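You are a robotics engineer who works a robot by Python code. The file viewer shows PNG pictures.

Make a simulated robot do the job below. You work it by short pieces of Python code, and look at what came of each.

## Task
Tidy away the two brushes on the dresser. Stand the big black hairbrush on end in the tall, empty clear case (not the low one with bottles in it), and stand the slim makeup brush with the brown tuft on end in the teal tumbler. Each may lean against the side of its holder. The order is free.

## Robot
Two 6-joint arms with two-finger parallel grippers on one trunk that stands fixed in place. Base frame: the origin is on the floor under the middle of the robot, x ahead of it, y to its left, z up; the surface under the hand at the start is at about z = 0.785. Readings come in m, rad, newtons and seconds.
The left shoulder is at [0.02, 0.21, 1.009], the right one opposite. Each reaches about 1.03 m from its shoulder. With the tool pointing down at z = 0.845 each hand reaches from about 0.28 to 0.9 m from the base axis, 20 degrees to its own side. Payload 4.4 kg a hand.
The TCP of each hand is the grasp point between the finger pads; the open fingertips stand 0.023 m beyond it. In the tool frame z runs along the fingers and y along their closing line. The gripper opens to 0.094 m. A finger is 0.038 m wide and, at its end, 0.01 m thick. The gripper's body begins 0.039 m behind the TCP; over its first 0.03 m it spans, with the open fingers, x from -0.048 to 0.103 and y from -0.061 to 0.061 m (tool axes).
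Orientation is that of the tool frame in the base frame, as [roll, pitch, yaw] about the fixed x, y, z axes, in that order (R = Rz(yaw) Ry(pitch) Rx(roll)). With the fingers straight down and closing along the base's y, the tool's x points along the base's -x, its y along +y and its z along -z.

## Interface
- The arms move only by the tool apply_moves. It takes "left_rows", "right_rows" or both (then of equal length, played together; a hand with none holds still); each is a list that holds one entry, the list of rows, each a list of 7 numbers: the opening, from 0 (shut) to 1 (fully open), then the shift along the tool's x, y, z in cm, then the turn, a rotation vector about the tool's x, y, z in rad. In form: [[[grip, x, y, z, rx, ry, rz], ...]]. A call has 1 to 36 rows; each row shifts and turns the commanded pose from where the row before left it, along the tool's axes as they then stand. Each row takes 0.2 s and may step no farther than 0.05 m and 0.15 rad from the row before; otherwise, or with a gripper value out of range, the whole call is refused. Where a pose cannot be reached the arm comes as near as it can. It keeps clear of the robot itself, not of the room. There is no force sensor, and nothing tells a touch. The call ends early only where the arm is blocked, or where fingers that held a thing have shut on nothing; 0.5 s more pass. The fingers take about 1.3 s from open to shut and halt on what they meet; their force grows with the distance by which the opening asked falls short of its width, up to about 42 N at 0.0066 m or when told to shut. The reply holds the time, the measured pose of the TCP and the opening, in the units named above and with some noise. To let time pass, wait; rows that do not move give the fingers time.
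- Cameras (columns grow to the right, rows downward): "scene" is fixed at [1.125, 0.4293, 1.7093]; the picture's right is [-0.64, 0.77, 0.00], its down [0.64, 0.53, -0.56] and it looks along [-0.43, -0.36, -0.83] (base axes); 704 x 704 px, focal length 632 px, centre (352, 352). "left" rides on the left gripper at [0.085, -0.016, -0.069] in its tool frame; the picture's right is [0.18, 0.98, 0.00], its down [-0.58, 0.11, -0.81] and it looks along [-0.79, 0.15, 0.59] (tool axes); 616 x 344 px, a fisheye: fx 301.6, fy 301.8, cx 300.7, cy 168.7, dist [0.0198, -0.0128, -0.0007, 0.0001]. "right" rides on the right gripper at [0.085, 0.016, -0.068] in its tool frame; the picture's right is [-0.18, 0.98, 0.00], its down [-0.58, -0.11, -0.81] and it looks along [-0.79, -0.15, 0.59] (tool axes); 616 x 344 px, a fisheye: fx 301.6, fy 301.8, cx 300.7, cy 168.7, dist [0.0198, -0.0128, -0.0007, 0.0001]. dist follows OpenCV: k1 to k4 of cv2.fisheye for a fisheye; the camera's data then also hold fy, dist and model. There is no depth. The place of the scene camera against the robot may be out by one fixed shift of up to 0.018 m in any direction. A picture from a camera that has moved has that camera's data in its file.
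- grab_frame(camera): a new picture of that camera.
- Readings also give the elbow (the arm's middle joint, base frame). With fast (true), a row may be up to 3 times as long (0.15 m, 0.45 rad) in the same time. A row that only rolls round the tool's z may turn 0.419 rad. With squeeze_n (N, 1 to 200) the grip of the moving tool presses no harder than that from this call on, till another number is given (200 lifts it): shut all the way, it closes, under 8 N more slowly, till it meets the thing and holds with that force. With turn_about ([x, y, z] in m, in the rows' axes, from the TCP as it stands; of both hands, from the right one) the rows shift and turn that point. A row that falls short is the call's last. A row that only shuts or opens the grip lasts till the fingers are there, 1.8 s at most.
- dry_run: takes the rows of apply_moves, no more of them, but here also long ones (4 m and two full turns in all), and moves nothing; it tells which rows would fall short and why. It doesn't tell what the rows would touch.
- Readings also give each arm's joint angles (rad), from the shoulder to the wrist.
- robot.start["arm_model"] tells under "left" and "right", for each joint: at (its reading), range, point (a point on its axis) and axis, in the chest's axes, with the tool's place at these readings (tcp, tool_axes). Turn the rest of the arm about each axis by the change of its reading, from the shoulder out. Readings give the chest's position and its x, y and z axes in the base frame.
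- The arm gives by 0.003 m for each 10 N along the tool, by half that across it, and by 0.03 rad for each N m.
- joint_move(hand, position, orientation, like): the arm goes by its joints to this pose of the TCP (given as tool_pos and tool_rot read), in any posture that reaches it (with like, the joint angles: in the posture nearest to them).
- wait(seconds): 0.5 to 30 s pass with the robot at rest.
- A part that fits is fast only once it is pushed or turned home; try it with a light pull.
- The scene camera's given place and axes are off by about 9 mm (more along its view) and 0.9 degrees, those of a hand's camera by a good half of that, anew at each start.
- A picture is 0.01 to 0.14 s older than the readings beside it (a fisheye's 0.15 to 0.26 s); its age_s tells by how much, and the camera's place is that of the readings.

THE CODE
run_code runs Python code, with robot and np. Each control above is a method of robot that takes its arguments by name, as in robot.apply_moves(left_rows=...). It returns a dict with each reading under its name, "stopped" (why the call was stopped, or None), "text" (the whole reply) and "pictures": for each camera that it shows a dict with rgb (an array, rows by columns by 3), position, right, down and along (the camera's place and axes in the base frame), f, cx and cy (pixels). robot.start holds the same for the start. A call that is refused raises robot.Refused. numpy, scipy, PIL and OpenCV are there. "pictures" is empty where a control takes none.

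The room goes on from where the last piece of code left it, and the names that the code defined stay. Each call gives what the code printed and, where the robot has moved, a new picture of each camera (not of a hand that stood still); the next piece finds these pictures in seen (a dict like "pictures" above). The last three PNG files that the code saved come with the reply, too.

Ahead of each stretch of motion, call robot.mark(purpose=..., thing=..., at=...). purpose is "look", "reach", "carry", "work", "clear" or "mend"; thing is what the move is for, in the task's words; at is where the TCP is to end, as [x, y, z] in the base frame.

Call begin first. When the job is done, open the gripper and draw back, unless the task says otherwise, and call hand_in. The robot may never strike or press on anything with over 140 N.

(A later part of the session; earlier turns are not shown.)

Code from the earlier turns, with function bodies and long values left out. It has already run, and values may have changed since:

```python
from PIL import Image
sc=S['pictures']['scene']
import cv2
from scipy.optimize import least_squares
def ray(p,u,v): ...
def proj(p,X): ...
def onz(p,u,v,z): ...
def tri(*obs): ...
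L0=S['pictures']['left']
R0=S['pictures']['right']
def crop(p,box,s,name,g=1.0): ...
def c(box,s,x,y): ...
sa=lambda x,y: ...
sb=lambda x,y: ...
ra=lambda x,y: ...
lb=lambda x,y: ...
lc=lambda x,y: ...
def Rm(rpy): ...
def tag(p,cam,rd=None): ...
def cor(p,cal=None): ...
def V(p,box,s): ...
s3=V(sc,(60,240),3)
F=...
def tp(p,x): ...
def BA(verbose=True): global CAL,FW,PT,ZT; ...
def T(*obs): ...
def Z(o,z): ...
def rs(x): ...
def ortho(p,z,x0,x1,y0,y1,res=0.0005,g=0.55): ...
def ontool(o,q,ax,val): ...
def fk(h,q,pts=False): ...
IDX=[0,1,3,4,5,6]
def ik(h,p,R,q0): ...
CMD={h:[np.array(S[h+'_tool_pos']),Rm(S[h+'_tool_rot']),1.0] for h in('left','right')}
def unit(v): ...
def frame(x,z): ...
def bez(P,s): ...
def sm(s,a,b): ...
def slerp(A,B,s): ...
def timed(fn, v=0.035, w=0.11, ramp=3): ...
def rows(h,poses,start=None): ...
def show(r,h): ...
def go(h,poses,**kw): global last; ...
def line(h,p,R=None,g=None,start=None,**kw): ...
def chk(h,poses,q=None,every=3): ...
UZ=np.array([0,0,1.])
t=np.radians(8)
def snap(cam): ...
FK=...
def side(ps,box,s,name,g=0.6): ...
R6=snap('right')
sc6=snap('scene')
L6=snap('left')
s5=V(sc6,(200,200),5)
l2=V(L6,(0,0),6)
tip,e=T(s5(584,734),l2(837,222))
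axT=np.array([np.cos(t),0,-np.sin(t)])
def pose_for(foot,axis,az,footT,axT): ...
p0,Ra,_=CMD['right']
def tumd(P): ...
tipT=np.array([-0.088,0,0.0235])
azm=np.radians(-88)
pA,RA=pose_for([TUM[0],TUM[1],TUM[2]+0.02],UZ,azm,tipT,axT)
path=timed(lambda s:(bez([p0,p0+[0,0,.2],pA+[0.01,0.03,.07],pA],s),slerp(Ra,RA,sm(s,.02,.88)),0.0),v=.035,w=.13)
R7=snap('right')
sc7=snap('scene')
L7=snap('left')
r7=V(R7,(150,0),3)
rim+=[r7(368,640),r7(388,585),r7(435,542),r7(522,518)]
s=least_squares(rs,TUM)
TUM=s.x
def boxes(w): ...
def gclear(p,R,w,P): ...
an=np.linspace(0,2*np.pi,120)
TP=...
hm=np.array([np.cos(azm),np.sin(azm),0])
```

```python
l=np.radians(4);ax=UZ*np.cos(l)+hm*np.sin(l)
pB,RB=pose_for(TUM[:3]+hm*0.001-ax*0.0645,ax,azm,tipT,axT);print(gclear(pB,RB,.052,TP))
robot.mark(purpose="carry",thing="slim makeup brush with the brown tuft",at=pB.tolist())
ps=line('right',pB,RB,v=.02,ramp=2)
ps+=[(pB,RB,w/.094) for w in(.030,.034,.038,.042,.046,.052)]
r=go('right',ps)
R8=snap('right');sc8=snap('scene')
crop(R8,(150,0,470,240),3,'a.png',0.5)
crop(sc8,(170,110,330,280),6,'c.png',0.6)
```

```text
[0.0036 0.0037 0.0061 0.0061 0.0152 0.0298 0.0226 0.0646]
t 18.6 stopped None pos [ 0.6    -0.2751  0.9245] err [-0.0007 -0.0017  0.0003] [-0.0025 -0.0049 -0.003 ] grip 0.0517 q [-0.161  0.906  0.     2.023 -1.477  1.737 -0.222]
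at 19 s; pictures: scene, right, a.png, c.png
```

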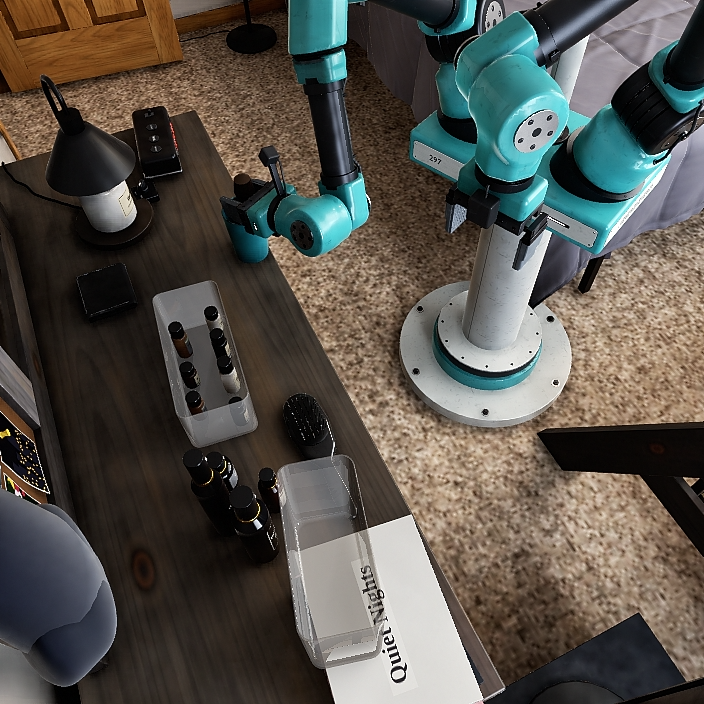

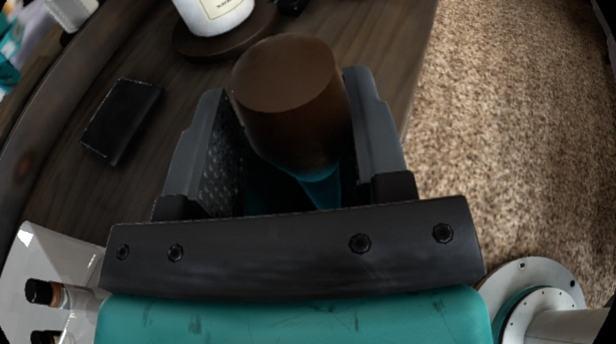

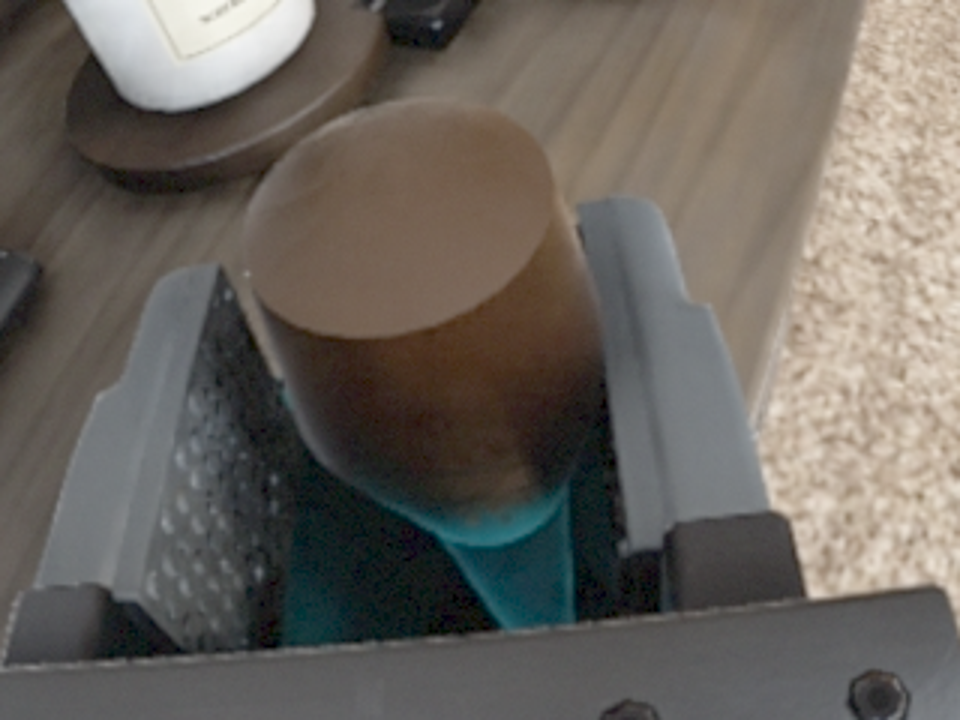

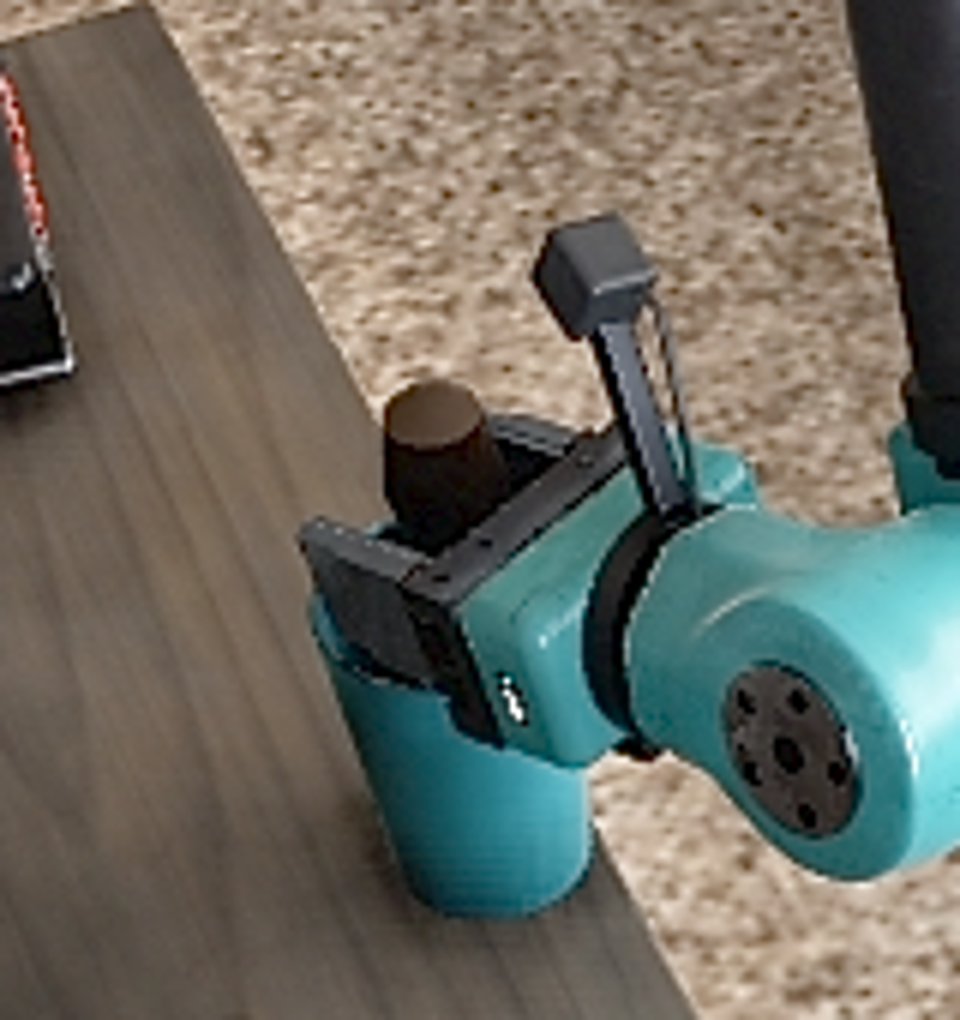

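```python
top,e=T(V(R8,(150,0),3)(400,228),V(sc8,(170,110),6)(434,414));print(top,e)
assert top[2]<0.99
pC=np.array([0.50,-0.24,1.04])
path=timed(lambda s:(bez([pB,pB+[-.002,.075,.025],pB+[-.04,.075,.07],pC],s),RB,0.553+0.447*sm(s,0.0,.5)),v=.025,ramp=3)
chk('right',path)
BP=np.concatenate([np.c_[top[0]+.021*np.cos(an),top[1]+.021*np.sin(an),np.full(120,z)] for z in np.arange(.9,.985,.005)])
for p,R,g in path: print(p,round(g,2),gclear(p,R,g*.094,TP).min().round(4),gclear(p,R,max(.052,g*.094-.01),BP).min().round(4))
```

```text
[ 0.5939 -0.2757  0.9653] [0.0004, 0.0004]
0 [ 0.6006 -0.2696  0.9255] [-0.17  0.91  2.02 -1.47  1.74 -0.23] dq 0.01 err 0.0000
3 [ 0.5884 -0.2237  0.9533] [-0.27  0.89  2.02 -1.37  1.76 -0.24] dq 0.04 err 0.0000
6 [ 0.5424 -0.2166  1.0048] [-0.35  0.76  2.15 -1.3   1.78 -0.23] dq 0.05 err 0.0000
9 [ 0.5028 -0.2381  1.0379] [-0.36  0.64  2.27 -1.28  1.78 -0.23] dq 0.03 err 0.0000
10 [ 0.5  -0.24  1.04] [-0.36  0.64  2.28 -1.28  1.78 -0.23] dq 0.01 err 0.0000
[ 0.6006 -0.2696  0.9255] 0.55 0.0051 0.0
[ 0.5997 -0.2584  0.9298] 0.58 0.009 0.0
[ 0.5965 -0.2409  0.9389] 0.68 0.018 0.0036
[ 0.5884 -0.2237  0.9533] 0.86 0.0339 0.0201
[ 0.5754 -0.2139  0.9707] 1.0 0.0521 0.0235
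[ 0.5594 -0.2123  0.9884] 1.0 0.0687 0.0224
[ 0.5424 -0.2166  1.0048] 1.0 0.0844 0.0211
[ 0.5254 -0.2244  1.0198] 1.0 0.099 0.0234
[ 0.5112 -0.2326  1.0313] 1.0 0.1105 0.0334
[ 0.5028 -0.2381  1.0379] 1.0 0.1172 0.0409
[ 0.5  -0.24  1.04] 1.0 0.1195 0.0435
at 19 s; pictures: none, as the robot has not moved
```

```python
pC=np.array([0.50,-0.23,1.06])
path=[(pB+[0,0,.001],RB,.68),(pB+[0,0.001,.002],RB,.80),(pB+[0,0.002,.003],RB,.92)]
p1=pB+[0,0.002,.003]
path+=timed(lambda s:(bez([p1,pB+[-.002,.075,.03],pB+[-.01,.085,.11],pC],s),RB,1.0),v=.03,ramp=3)
BP=np.concatenate([np.c_[TUM[0]+.055*np.cos(an),TUM[1]+.055*np.sin(an),np.full(120,z)] for z in np.arange(.9,.972,.005)])
for p,R,g in path: print(p,round(g,2),gclear(p,R,g*.094,TP).min().round(4),gclear(p,R,g*.094,BP).min().round(4))
robot.mark(purpose="clear",thing="slim makeup brush with the brown tuft",at=pC.tolist())
r=go('right',path)
R9=snap('right');sc9=snap('scene')
crop(R9,(60,60,380,300),3,'a.png',0.5)
side([sc,sc9],(205,160,295,272),5,'b.png')
```

```text
[ 0.6007 -0.2734  0.9252] 0.68 0.0043 0.0
[ 0.6007 -0.2724  0.9262] 0.8 0.0053 0.0
[ 0.6007 -0.2714  0.9272] 0.92 0.0075 0.0
[ 0.6006 -0.2673  0.9288] 1.0 0.0107 0.0
[ 0.6001 -0.2553  0.9345] 1.0 0.0157 0.0
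[ 0.5985 -0.2372  0.947 ] 1.0 0.0292 0.0
[ 0.5942 -0.2198  0.9665] 1.0 0.0502 0.0021
[ 0.586  -0.209   0.9891] 1.0 0.0726 0.0087
[ 0.5727 -0.2055  1.0117] 1.0 0.0935 0.0197
[ 0.5549 -0.2083  1.0311] 1.0 0.1114 0.0378
[ 0.5341 -0.2153  1.0459] 1.0 0.1254 0.0526
[ 0.5154 -0.2231  1.0548] 1.0 0.1343 0.0614
[ 0.5039 -0.2282  1.0588] 1.0 0.1386 0.0655
[ 0.5  -0.23  1.06] 1.0 0.1399 0.0666
t 21.8 stopped None pos [ 0.5003 -0.2317  1.06  ] err [ 0.0003 -0.0017  0.    ] [-0.0015 -0.0047 -0.001 ] grip 0.0934 q [-0.391  0.613  0.     2.264 -1.262  1.799 -0.262]
at 22 s; pictures: scene, right, a.png, b.png
```

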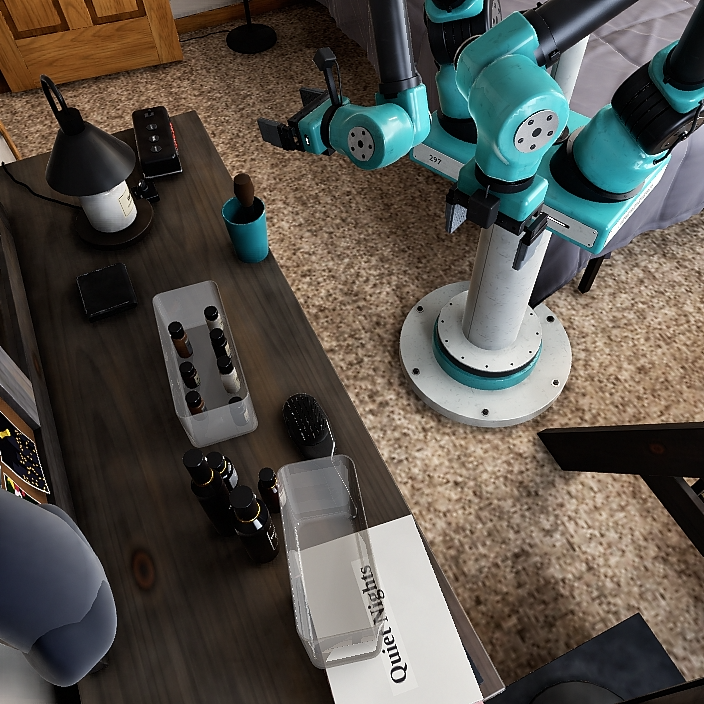

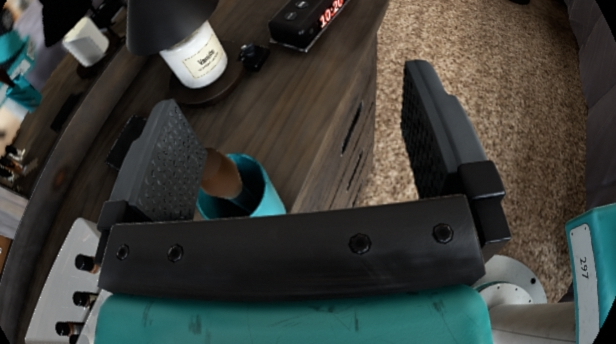

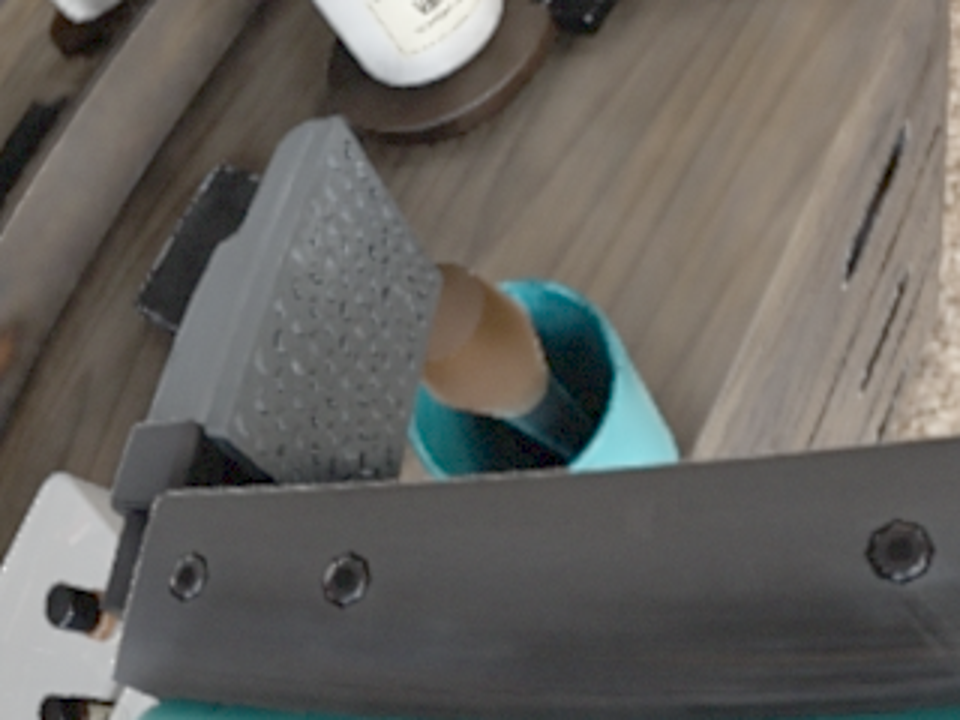

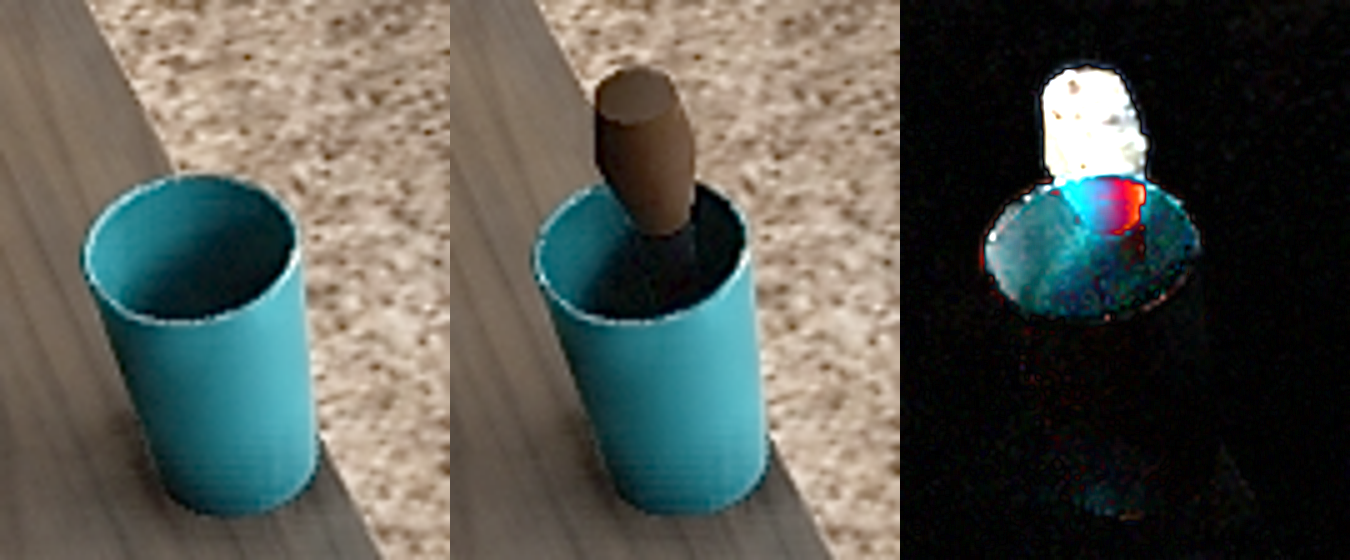

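```python
print('low case rim',[Z(o,0.89) for o in [s3(468,130),s3(520,300),s3(566,462),s3(555,485),s3(358,533)]])
print('book far edge',[Z(o,0.893) for o in [sa(360,548),sa(467,893),sa(494,1000)]])
Image.fromarray(ortho(sc9,1.073,0.88,1.11,0.16,0.40,res=0.00025)).save('a.png')
Image.fromarray(np.vstack([ortho(p,0.80,0.76,0.92,-0.02,0.25,res=0.0004) for p in (sc9,L0,R0)])).save('b.png')
uh=unit([0.396,0.918,0]);HE=np.array([0.797,0.009,0.785])
th=np.radians(2)
Rhb=frame(-uh,-UZ*np.cos(th)+uh*np.sin(th))
gh=HE+uh*0.025+[0,0,0.027];pre=gh+[-0.008,0.003,0.105]
p0,Ra,_=CMD['left']
path=timed(lambda s:(bez([p0,pre+[-0.02,0.01,.13],pre],s),slerp(Ra,Rhb,sm(s,0,.95)),1-0.08*sm(s,.3,.6)),v=.045,w=.14)
print(len(path));qh=chk('left',path)
```

```text
low case rim [array([ 0.7511, -0.1957,  0.89  ]), array([ 0.8141, -0.0881,  0.89  ]), array([0.8684, 0.0013, 0.89  ]), array([0.8811, 0.0064, 0.89  ]), array([ 0.9612, -0.0486,  0.89  ])]
book far edge [array([1.0011, 0.2112, 0.893 ]), array([1.0712, 0.3339, 0.893 ]), array([1.0919, 0.3656, 0.893 ])]
16
0 [0.5698 0.1846 1.1106] [-0.33  0.4   1.8  -0.37  1.09  0.53] dq 0.02 err 0.0000
3 [0.6393 0.1383 1.0849] [-0.35  0.58  1.59 -0.37  1.12  0.66] dq 0.08 err 0.0000
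6 [0.7008 0.0976 1.0523] [-0.36  0.76  1.38 -0.37  1.15  0.95] dq 0.10 err 0.0000
9 [0.7457 0.0682 1.0168] [-0.36  0.91  1.19 -0.38  1.18  1.28] dq 0.11 err 0.0000
12 [0.7828 0.0445 0.967 ] [-0.35  1.07  1.02 -0.39  1.21  1.6 ] dq 0.10 err 0.0000
15 [0.7989 0.035  0.917 ] [-0.33  1.16  0.94 -0.4   1.18  1.67] dq 0.01 err 0.0000
at 22 s; pictures: a.png, b.png
```

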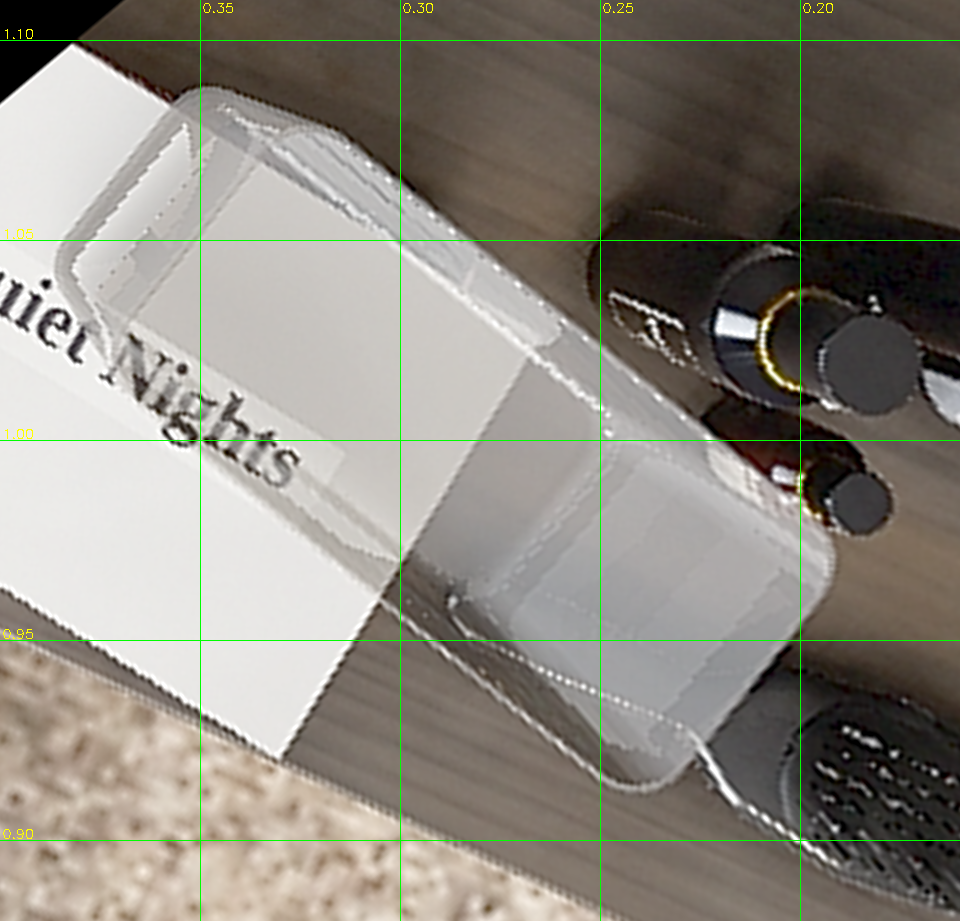

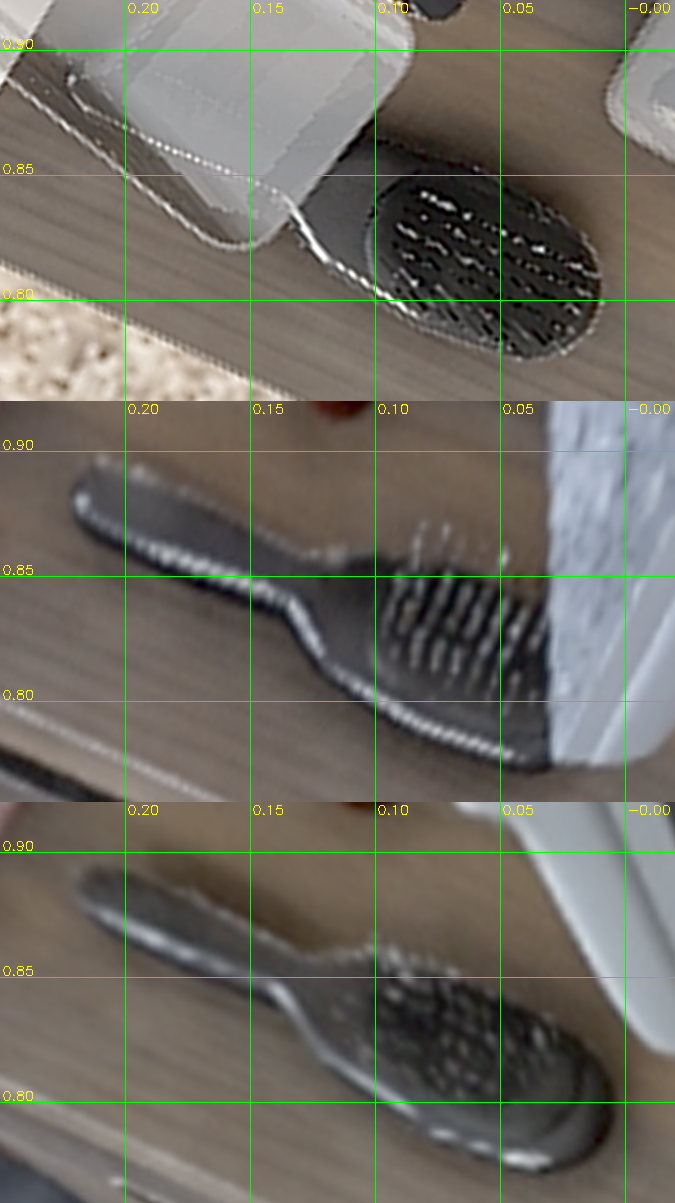

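```python
print(robot.dry_run(left_rows=[rows('left',path)])['text'])
robot.mark(purpose="reach",thing="big black hairbrush",at=gh.tolist())
r=go('left',path)
L10=snap('left');sc10=snap('scene')
crop(L10,(150,0,470,240),4,'a.png',0.6)
Image.fromarray(ortho(L10,0.80,0.74,0.92,-0.02,0.25,res=0.00025)).save('b.png')
crop(sc10,(200,320,380,500),5,'c.png',0.6)
```

```text
every row is in reach
t 25.5 stopped None pos [0.7984 0.0336 0.9139] err [-0.0005 -0.0014 -0.0031] [-0.0005 -0.0015 -0.    ] grip 0.0868 q [-0.333  1.162  0.     0.953 -0.398  1.173  1.677]
at 25 s; pictures: scene, left, a.png, b.png, c.png
```

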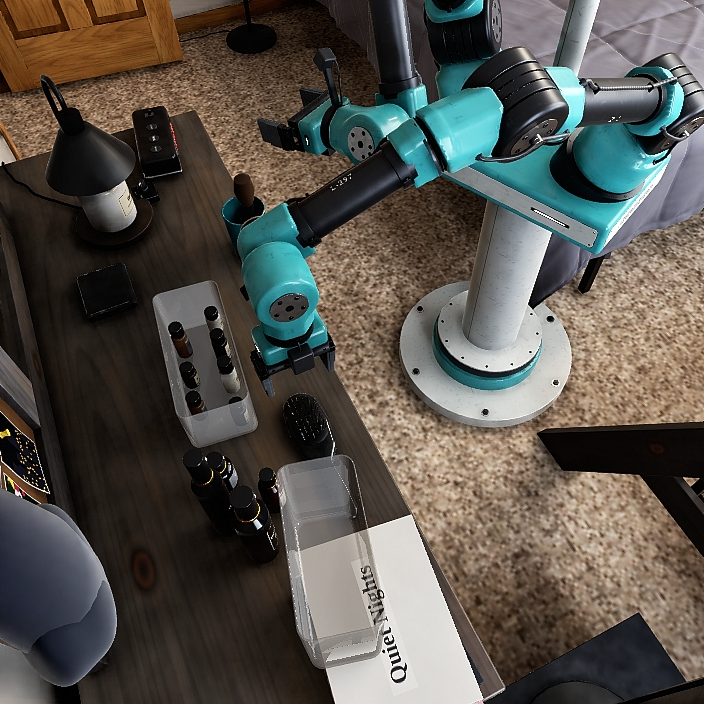

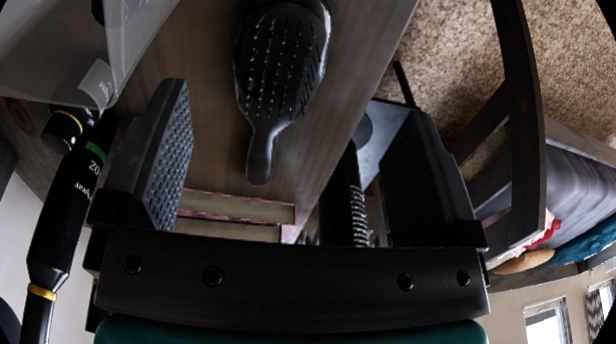

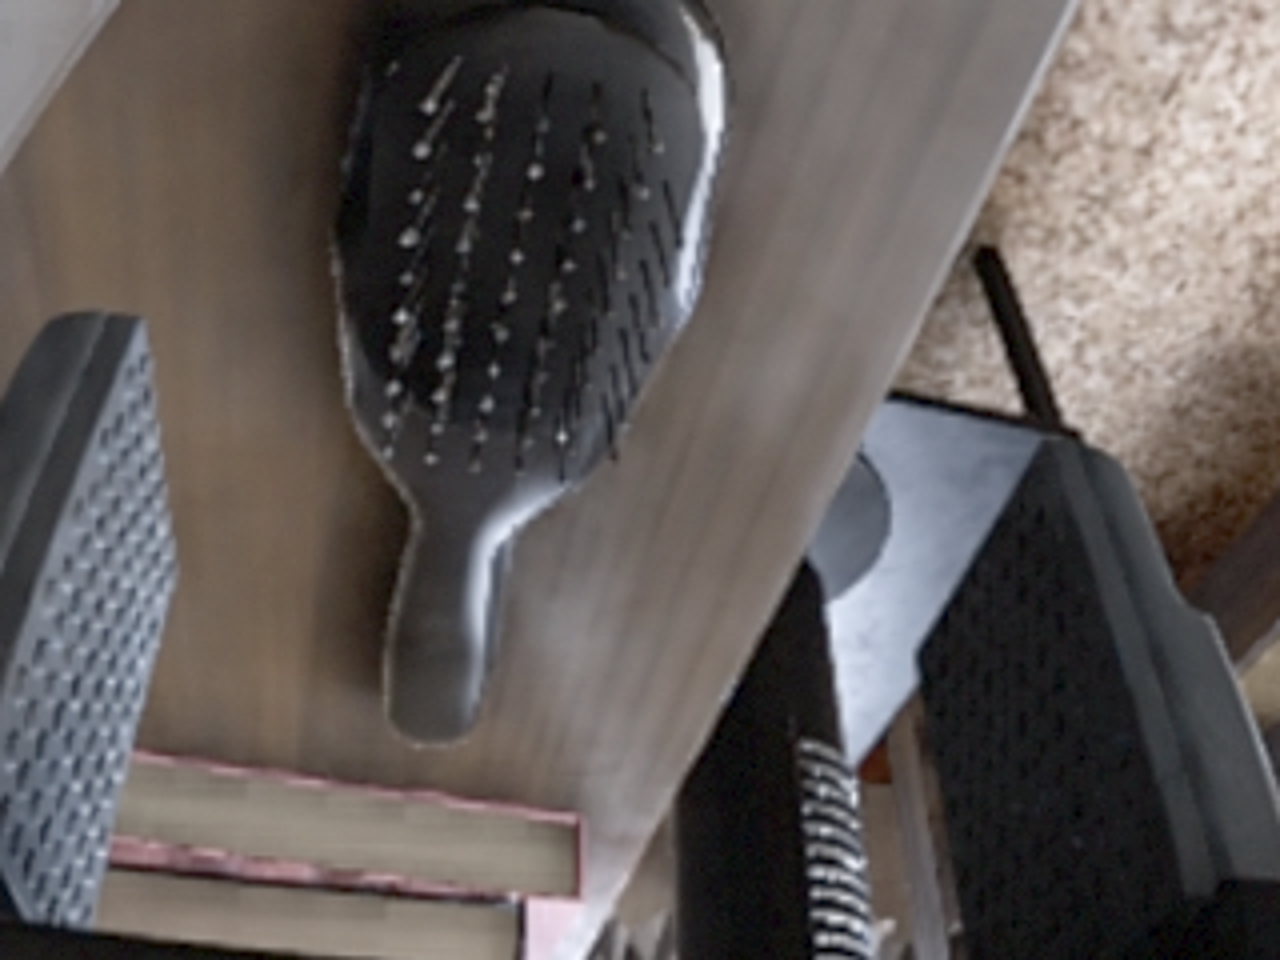

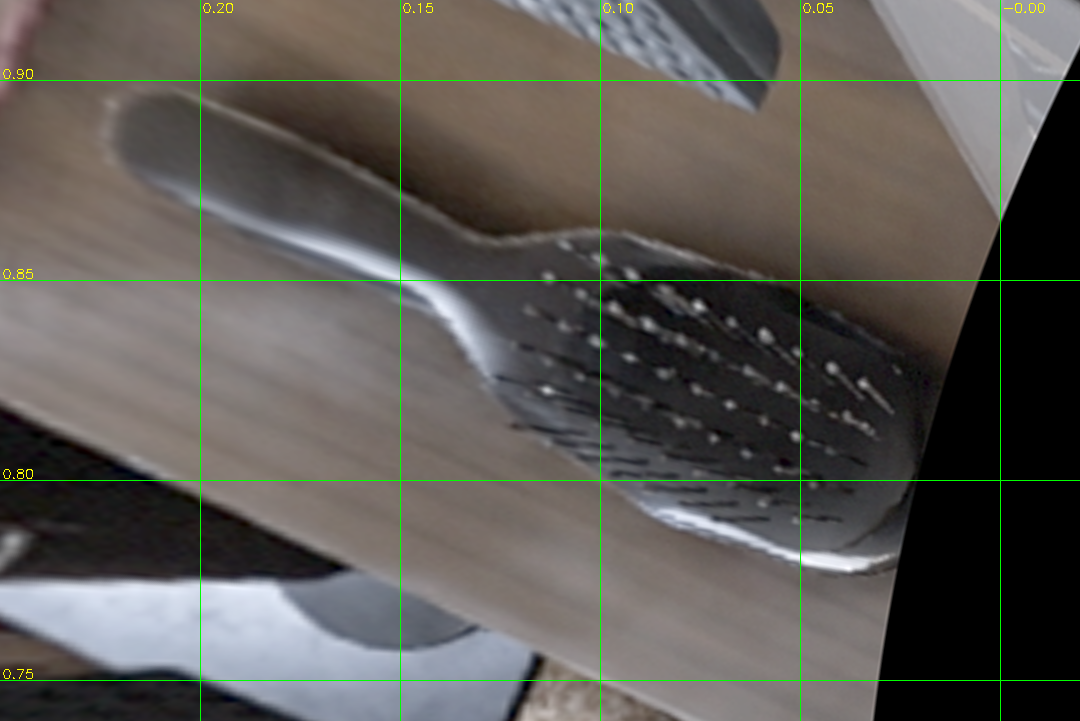

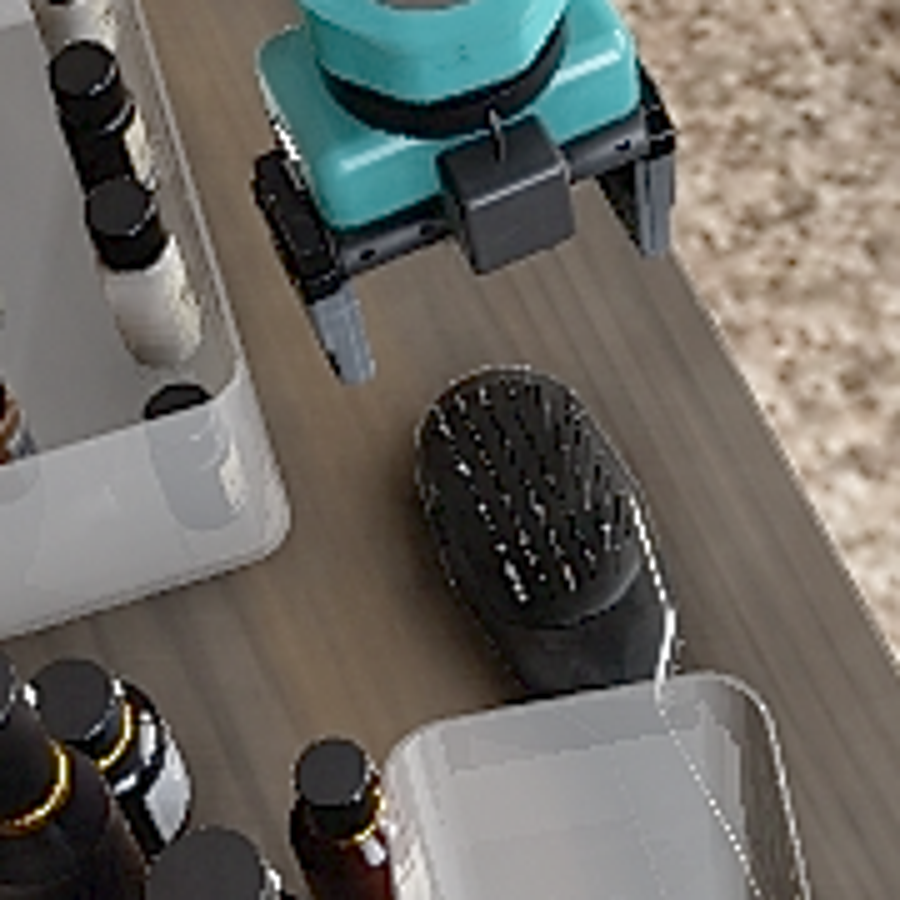

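```python
l10=V(L10,(150,0),4);s10=V(sc10,(200,320),5)
FK+=[(s10(358,381),L10,-1,-.0484),(s10(656,253),L10,-1,.0484)]
F['pink1'].append(l10(583,816))
BA(False)
vh=np.array([uh[1],-uh[0],0])
def ortho2(p,O,e1,e2,r1,r2,res=0.00025,g=0.55,step=0.01):
    a=np.arange(*r1,res);b=np.arange(*r2,res);B,A=np.meshgrid(b,a,indexing='ij')
    uv=proj(cor(p),O+A[...,None]*e1+B[...,None]*e2).astype(np.float32)
    im=cv2.remap((255*(p['rgb']/255.)**g).astype(np.uint8),uv[...,0],uv[...,1],cv2.INTER_CUBIC)
    for x in np.arange(np.ceil(r1[0]/step)*step,r1[1],step):
        for y in np.arange(np.ceil(r2[0]/step)*step,r2[1],step):
            cv2.circle(im,(int(round((x-r1[0])/res)),int(round((y-r2[0])/res))),1,(255,0,0) if abs(y)<1e-6 or abs(x/.05-round(x/.05))<1e-3 else (0,255,0),-1)
    return im
Image.fromarray(np.vstack([ortho2(p,HE+[0,0,.013],uh,vh,(-.02,.25),(-.05,.05)) for p in (L10,sc10,R0)])).save('a.png')
CC=np.array([0.9965,0.283,0.897]);ea=unit([0.635,0.772,0]);en=np.array([ea[1],-ea[0],0])
footT=Rhb.T@(HE+uh*0.231+[0,0,.008]-gh);axH=Rhb.T@(-uh);print(footT,axH)
for az in(-28,-33,-39):
  for a in(-.02,-.035):
    for dz,lean in((0,7),(.07,3),(.19,-8)):
        l=np.radians(lean);ax=UZ*np.cos(l)+en*np.sin(l)
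        p,R=pose_for(CC+ea*a-en*0.004+UZ*dz,ax,np.radians(az),footT,axH)
        q,e=ik('left',p,R,[0.1,1.1,0,.9,-1.2,.6,1.6]);print(az,a,dz,p,np.round(q[IDX],2),round(e,4))
```

```text
{'scene': array([ 0.0059,  0.0076,  0.0012, -0.0004, -0.0172,  0.0049]), 'left': array([ 0.0029, -0.0025,  0.001 , -0.0032, -0.0018,  0.0069]), 'right': array([ 0.0025,  0.0019, -0.0002, -0.002 ,  0.0008,  0.0077])} [0.018  0.023  0.7864] 29.5626436569121
[-0.2052  0.      0.0262] [ 0.9994 -0.     -0.0349]
-28 -0.02 0 [0.9834 0.263  1.1037] [0.05 1.14 0.39 0.9  0.57 1.83] 0.0
-28 -0.02 0.07 [0.9723 0.2721 1.1737] [0.04 1.07 0.39 0.91 0.59 1.87] 0.0
-28 -0.02 0.19 [0.9419 0.2971 1.2884] [0.05 0.95 0.39 1.11 0.61 1.8 ] 0.0
-28 -0.035 0 [0.9739 0.2514 1.1037] [0.04 1.08 0.52 0.98 0.53 1.74] 0.0
-28 -0.035 0.07 [0.9627 0.2606 1.1737] [0.03 1.01 0.51 0.99 0.55 1.77] 0.0
-28 -0.035 0.19 [0.9324 0.2855 1.2884] [0.04 0.89 0.51 1.19 0.58 1.7 ] 0.0
-33 -0.02 0 [0.9843 0.2644 1.1038] [0.06 1.23 0.17 0.83 0.75 1.94] 0.0
-33 -0.02 0.07 [0.9731 0.2736 1.1737] [0.05 1.17 0.15 0.85 0.77 1.98] 0.0
-33 -0.02 0.19 [0.9428 0.2985 1.2884] [0.06 1.03 0.2  1.04 0.76 1.91] 0.0
-33 -0.035 0 [0.9747 0.2528 1.1038] [0.06 1.13 0.39 0.94 0.67 1.8 ] 0.0
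-33 -0.035 0.07 [0.9636 0.262  1.1737] [0.05 1.06 0.38 0.96 0.69 1.83] 0.0
-33 -0.035 0.19 [0.9332 0.2869 1.2884] [0.06 0.94 0.39 1.14 0.71 1.77] 0.0
-39 -0.02 0 [0.9854 0.266  1.1038] [0.08 1.28 0.05 0.84 0.87 1.96] 0.0112
-39 -0.02 0.07 [0.9743 0.2752 1.1737] [0.07 1.21 0.05 0.88 0.88 1.98] 0.0115
-39 -0.02 0.19 [0.9439 0.3001 1.2884] [0.08 1.11 0.03 1.03 0.89 1.97] 0.01
-39 -0.035 0 [0.9759 0.2544 1.1038] [0.07 1.28 0.05 0.84 0.89 1.96] 0.0018
-39 -0.035 0.07 [0.9648 0.2636 1.1737] [0.06 1.21 0.05 0.87 0.9  1.99] 0.0021
-39 -0.035 0.19 [0.9344 0.2886 1.2884] [0.07 1.11 0.03 1.02 0.91 1.97] 0.0006
at 25 s; pictures: a.png
```

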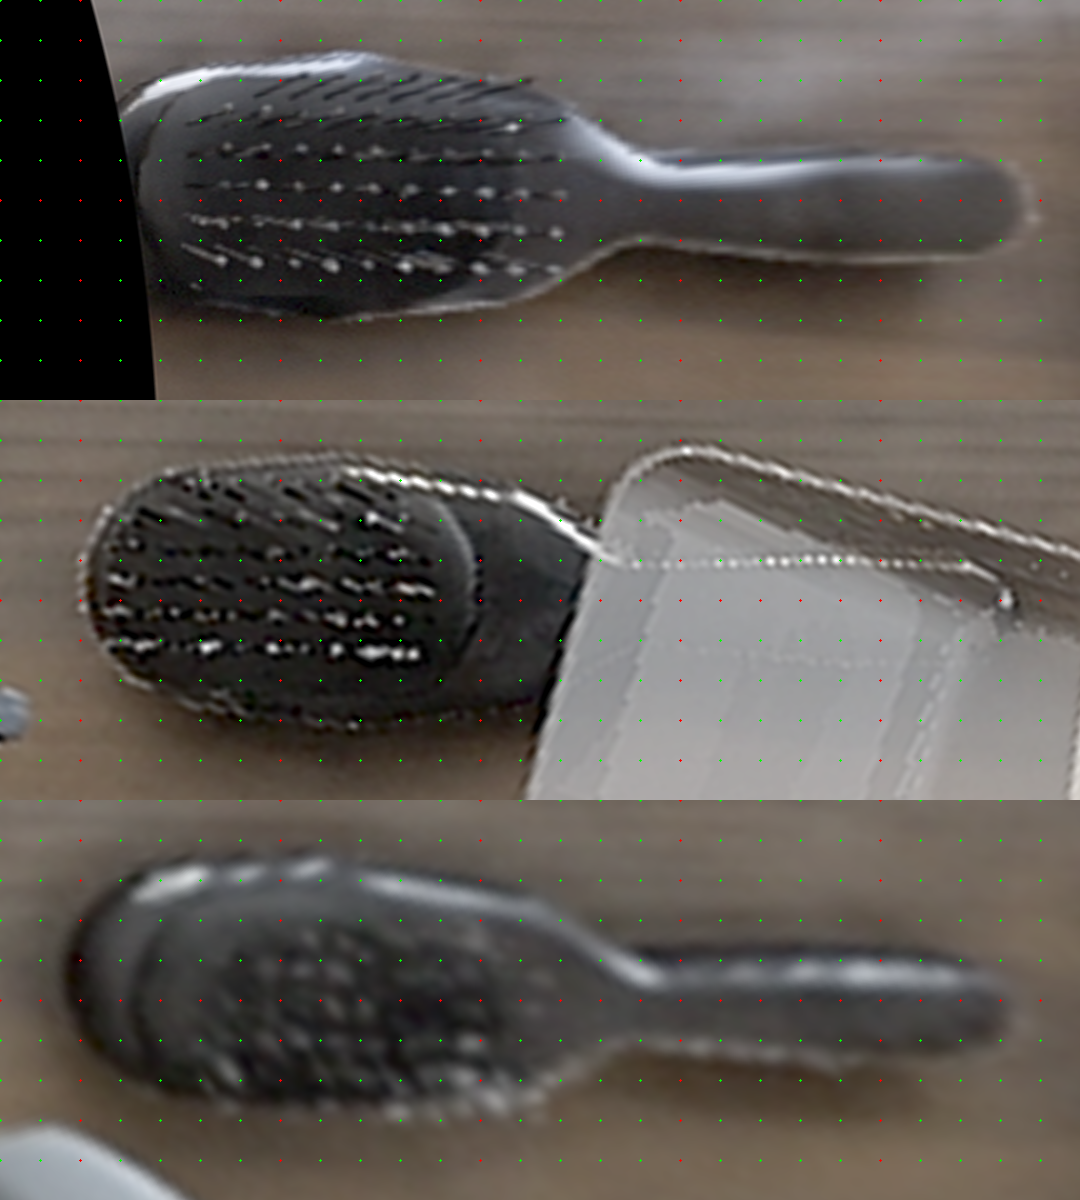

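```python
HE=HE-vh*0.004+uh*0.001;uh=unit(uh+0.024*vh);vh=np.array([uh[1],-uh[0],0])
Rhb=frame(-uh,-UZ*np.cos(th)+uh*np.sin(th))
gh=np.r_[(HE+uh*0.028)[:2],0.8155]+[0.0004,0.001,0];print(gh,uh)
p0,Ra,g0=CMD['left']
ps=timed(lambda s:(bez([p0,gh+[0,0,.065],gh+[0,0,.035],gh],s),slerp(Ra,Rhb,sm(s,0,.6)),g0),v=.025,ramp=2)
ps.append((gh,Rhb,0.0))
robot.mark(purpose="reach",thing="big black hairbrush",at=gh.tolist())
r=go('left',ps,squeeze_n=28)
L11=snap('left');sc11=snap('scene')
crop(L11,(150,0,470,260),4,'a.png',0.55)
side([sc10,sc11],(245,370,365,530),4,'c.png',0.55)
```

```text
[0.8058 0.0379 0.8155] [0.418  0.9084 0.    ]
t 28.5 stopped None pos [0.8058 0.0372 0.8137] err [-0.     -0.0007 -0.0018] [0.0012 0.0023 0.0021] grip 0.063 q [-0.283  1.286  0.     0.942 -0.429  1.054  1.663]
at 29 s; pictures: scene, left, a.png, c.png
```

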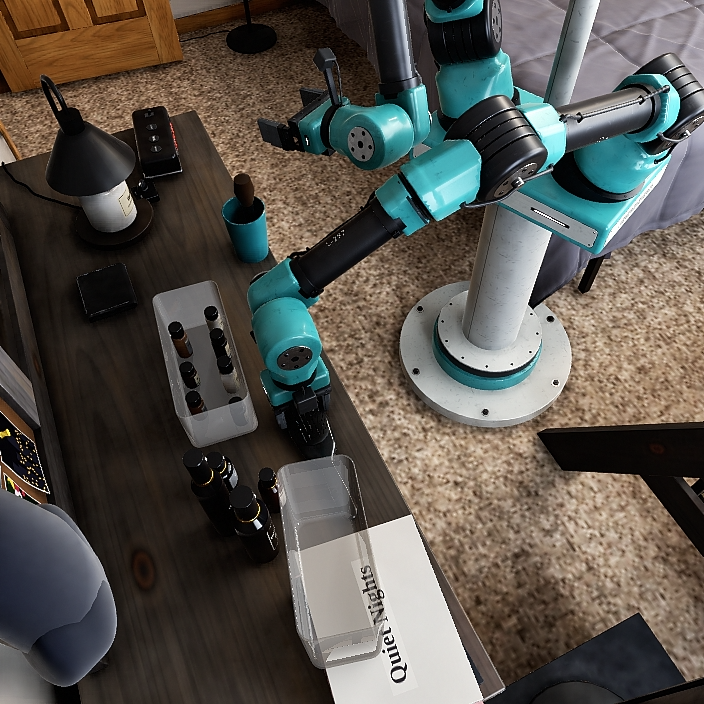

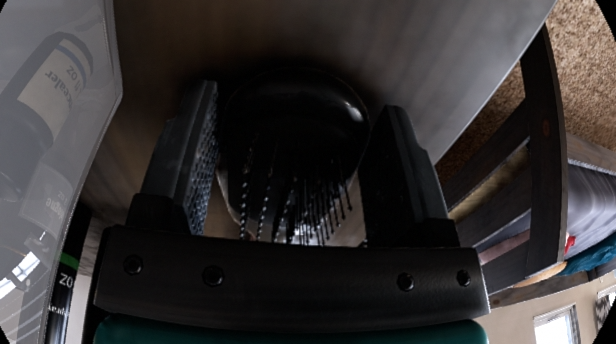

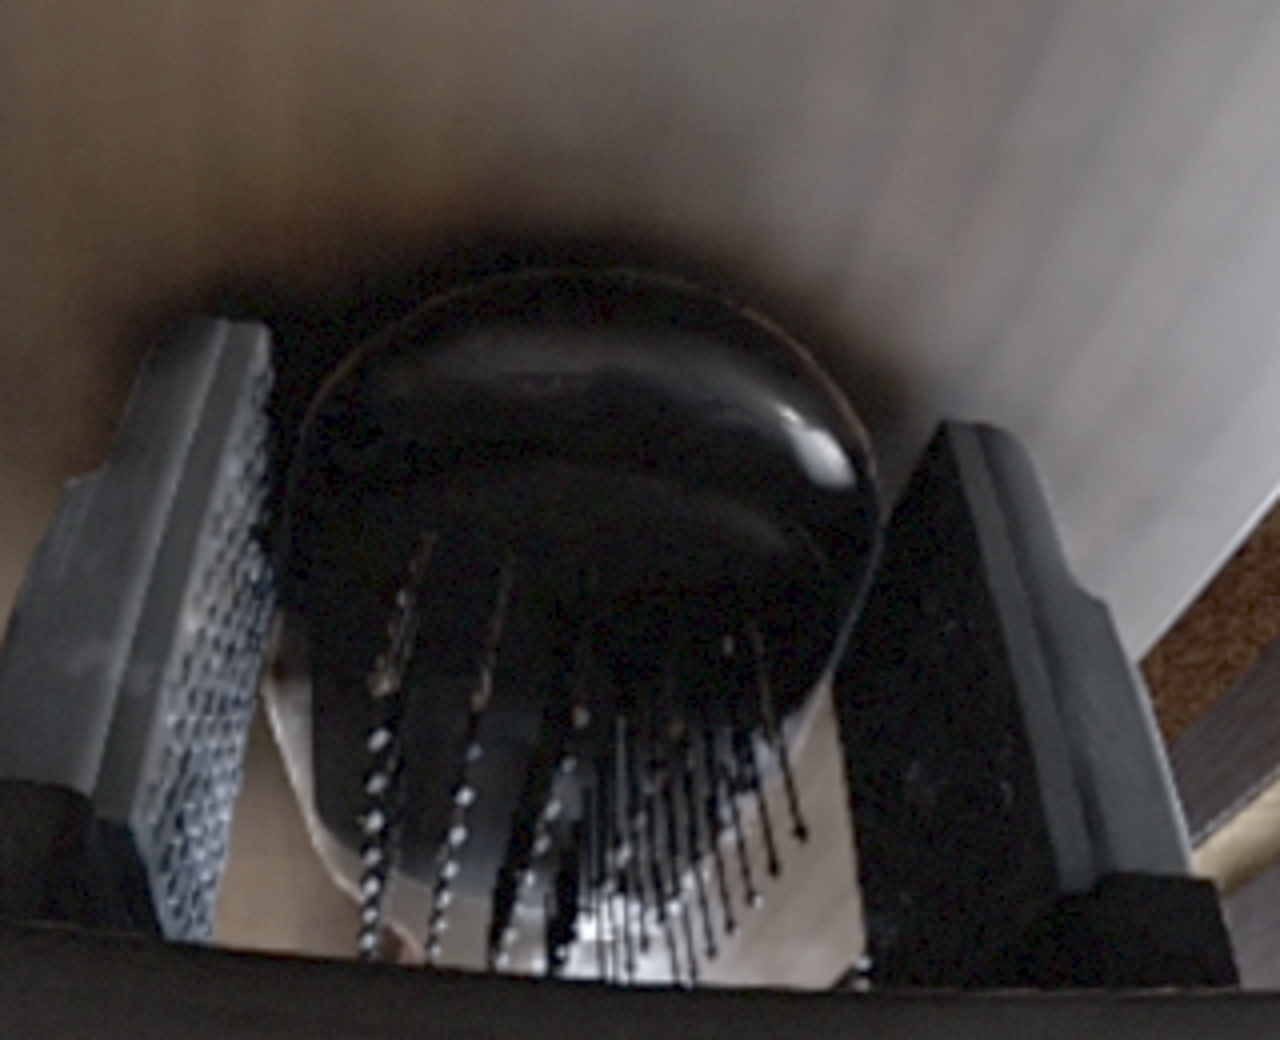

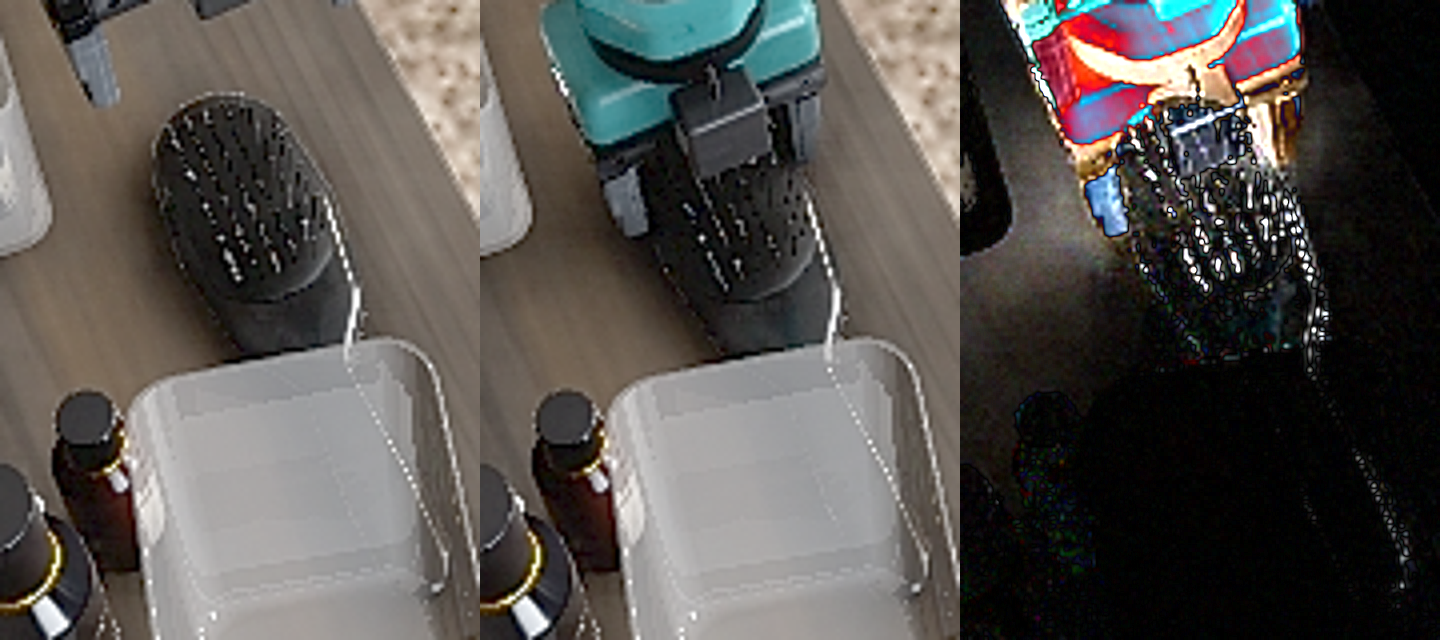

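```python
def plane(p,a,b):
    o,d1=ray(cor(p),*a);_,d2=ray(cor(p),*b);n=unit(np.cross(d1,d2));return n,n@o
n,k=plane(L10,(505,10),(530,200))
for uv in [(550,445),(700,450)]:
    o,d=ray(cor(sc),*uv);print('ladder',o+d*(k-n@o)/(n@d))
n2,k2=plane(sc,(550,447),(700,450))
for uv in [(505,10),(528,120),(528,225)]:
    o,d=ray(cor(L10),*uv);print('ladder',o+d*(k2-n2@o)/(n2@d))
n,k=plane(L10,(347,150),(342,240))
for uv in [(445,40),(520,150),(570,320)]:
    o,d=ray(cor(L0),*uv);print('fan',o+d*(k-n@o)/(n@d))
# case rim from the scene picture
cs=[T(ra(655,950),sa(325,295))[0],T(ra(820,855),sa(540,252))[0],T(ra(885,938),sa(642,770))[0],T(ra(752,1018),sa(390,815))[0]];print(np.array(cs),PT['book'],PT['book2'])
ZR=1.073
for nm,ob in dict(near=[sa(555,285),sa(597,485),sa(643,740)],far=[sa(379,785),sa(351,560),sa(320,320)],e0=[sa(345,285),sa(420,266),sa(505,251)],e1=[sa(610,779),sa(520,797),sa(430,816)]).items():
    print(nm,[(round(float((Z(o,ZR)-CC)@ea),4),round(float((Z(o,ZR)-CC)@en),4)) for o in ob])
Tg,Rg=L11['T'],L11['R']
footT=Rg.T@(np.r_[(HE+uh*0.2315)[:2],0.794]-Tg);axH=Rg.T@(-uh);footT[1]=0;axH[1]=0;axH=unit(axH);print(footT,axH)
```

```text
ladder [0.2532 0.3485 0.1873]
ladder [0.2756 0.604  0.5391]
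ladder [0.2423 0.3768 0.1939]
ladder [0.2511 0.5798 0.4683]
ladder [0.3058 0.7141 0.7291]
fan [0.7987 0.6765 0.3989]
fan [0.8621 0.8275 0.7539]
fan [0.9259 0.897  1.199 ]
[[0.9717 0.1905 1.0738]
 [0.9111 0.2399 1.0771]
 [1.0239 0.3757 1.0742]
 [1.0835 0.3243 1.074 ]] [0.8649 0.2994 0.894 ] [0.9836 0.4926 0.8947]
near [(-0.0757, -0.0419), (-0.0016, -0.0424), (0.0803, -0.0406)]
far [(0.078, 0.0425), (0.0077, 0.0424), (-0.0784, 0.0426)]
e0 [(-0.09, 0.0322), (-0.0922, 0.0046), (-0.0922, -0.0266)]
e1 [(0.0896, -0.0282), (0.0895, 0.0001), (0.0897, 0.0283)]
[-0.2023  0.      0.0268] [ 0.9994  0.     -0.035 ]
at 29 s; pictures: none, as the robot has not moved
```

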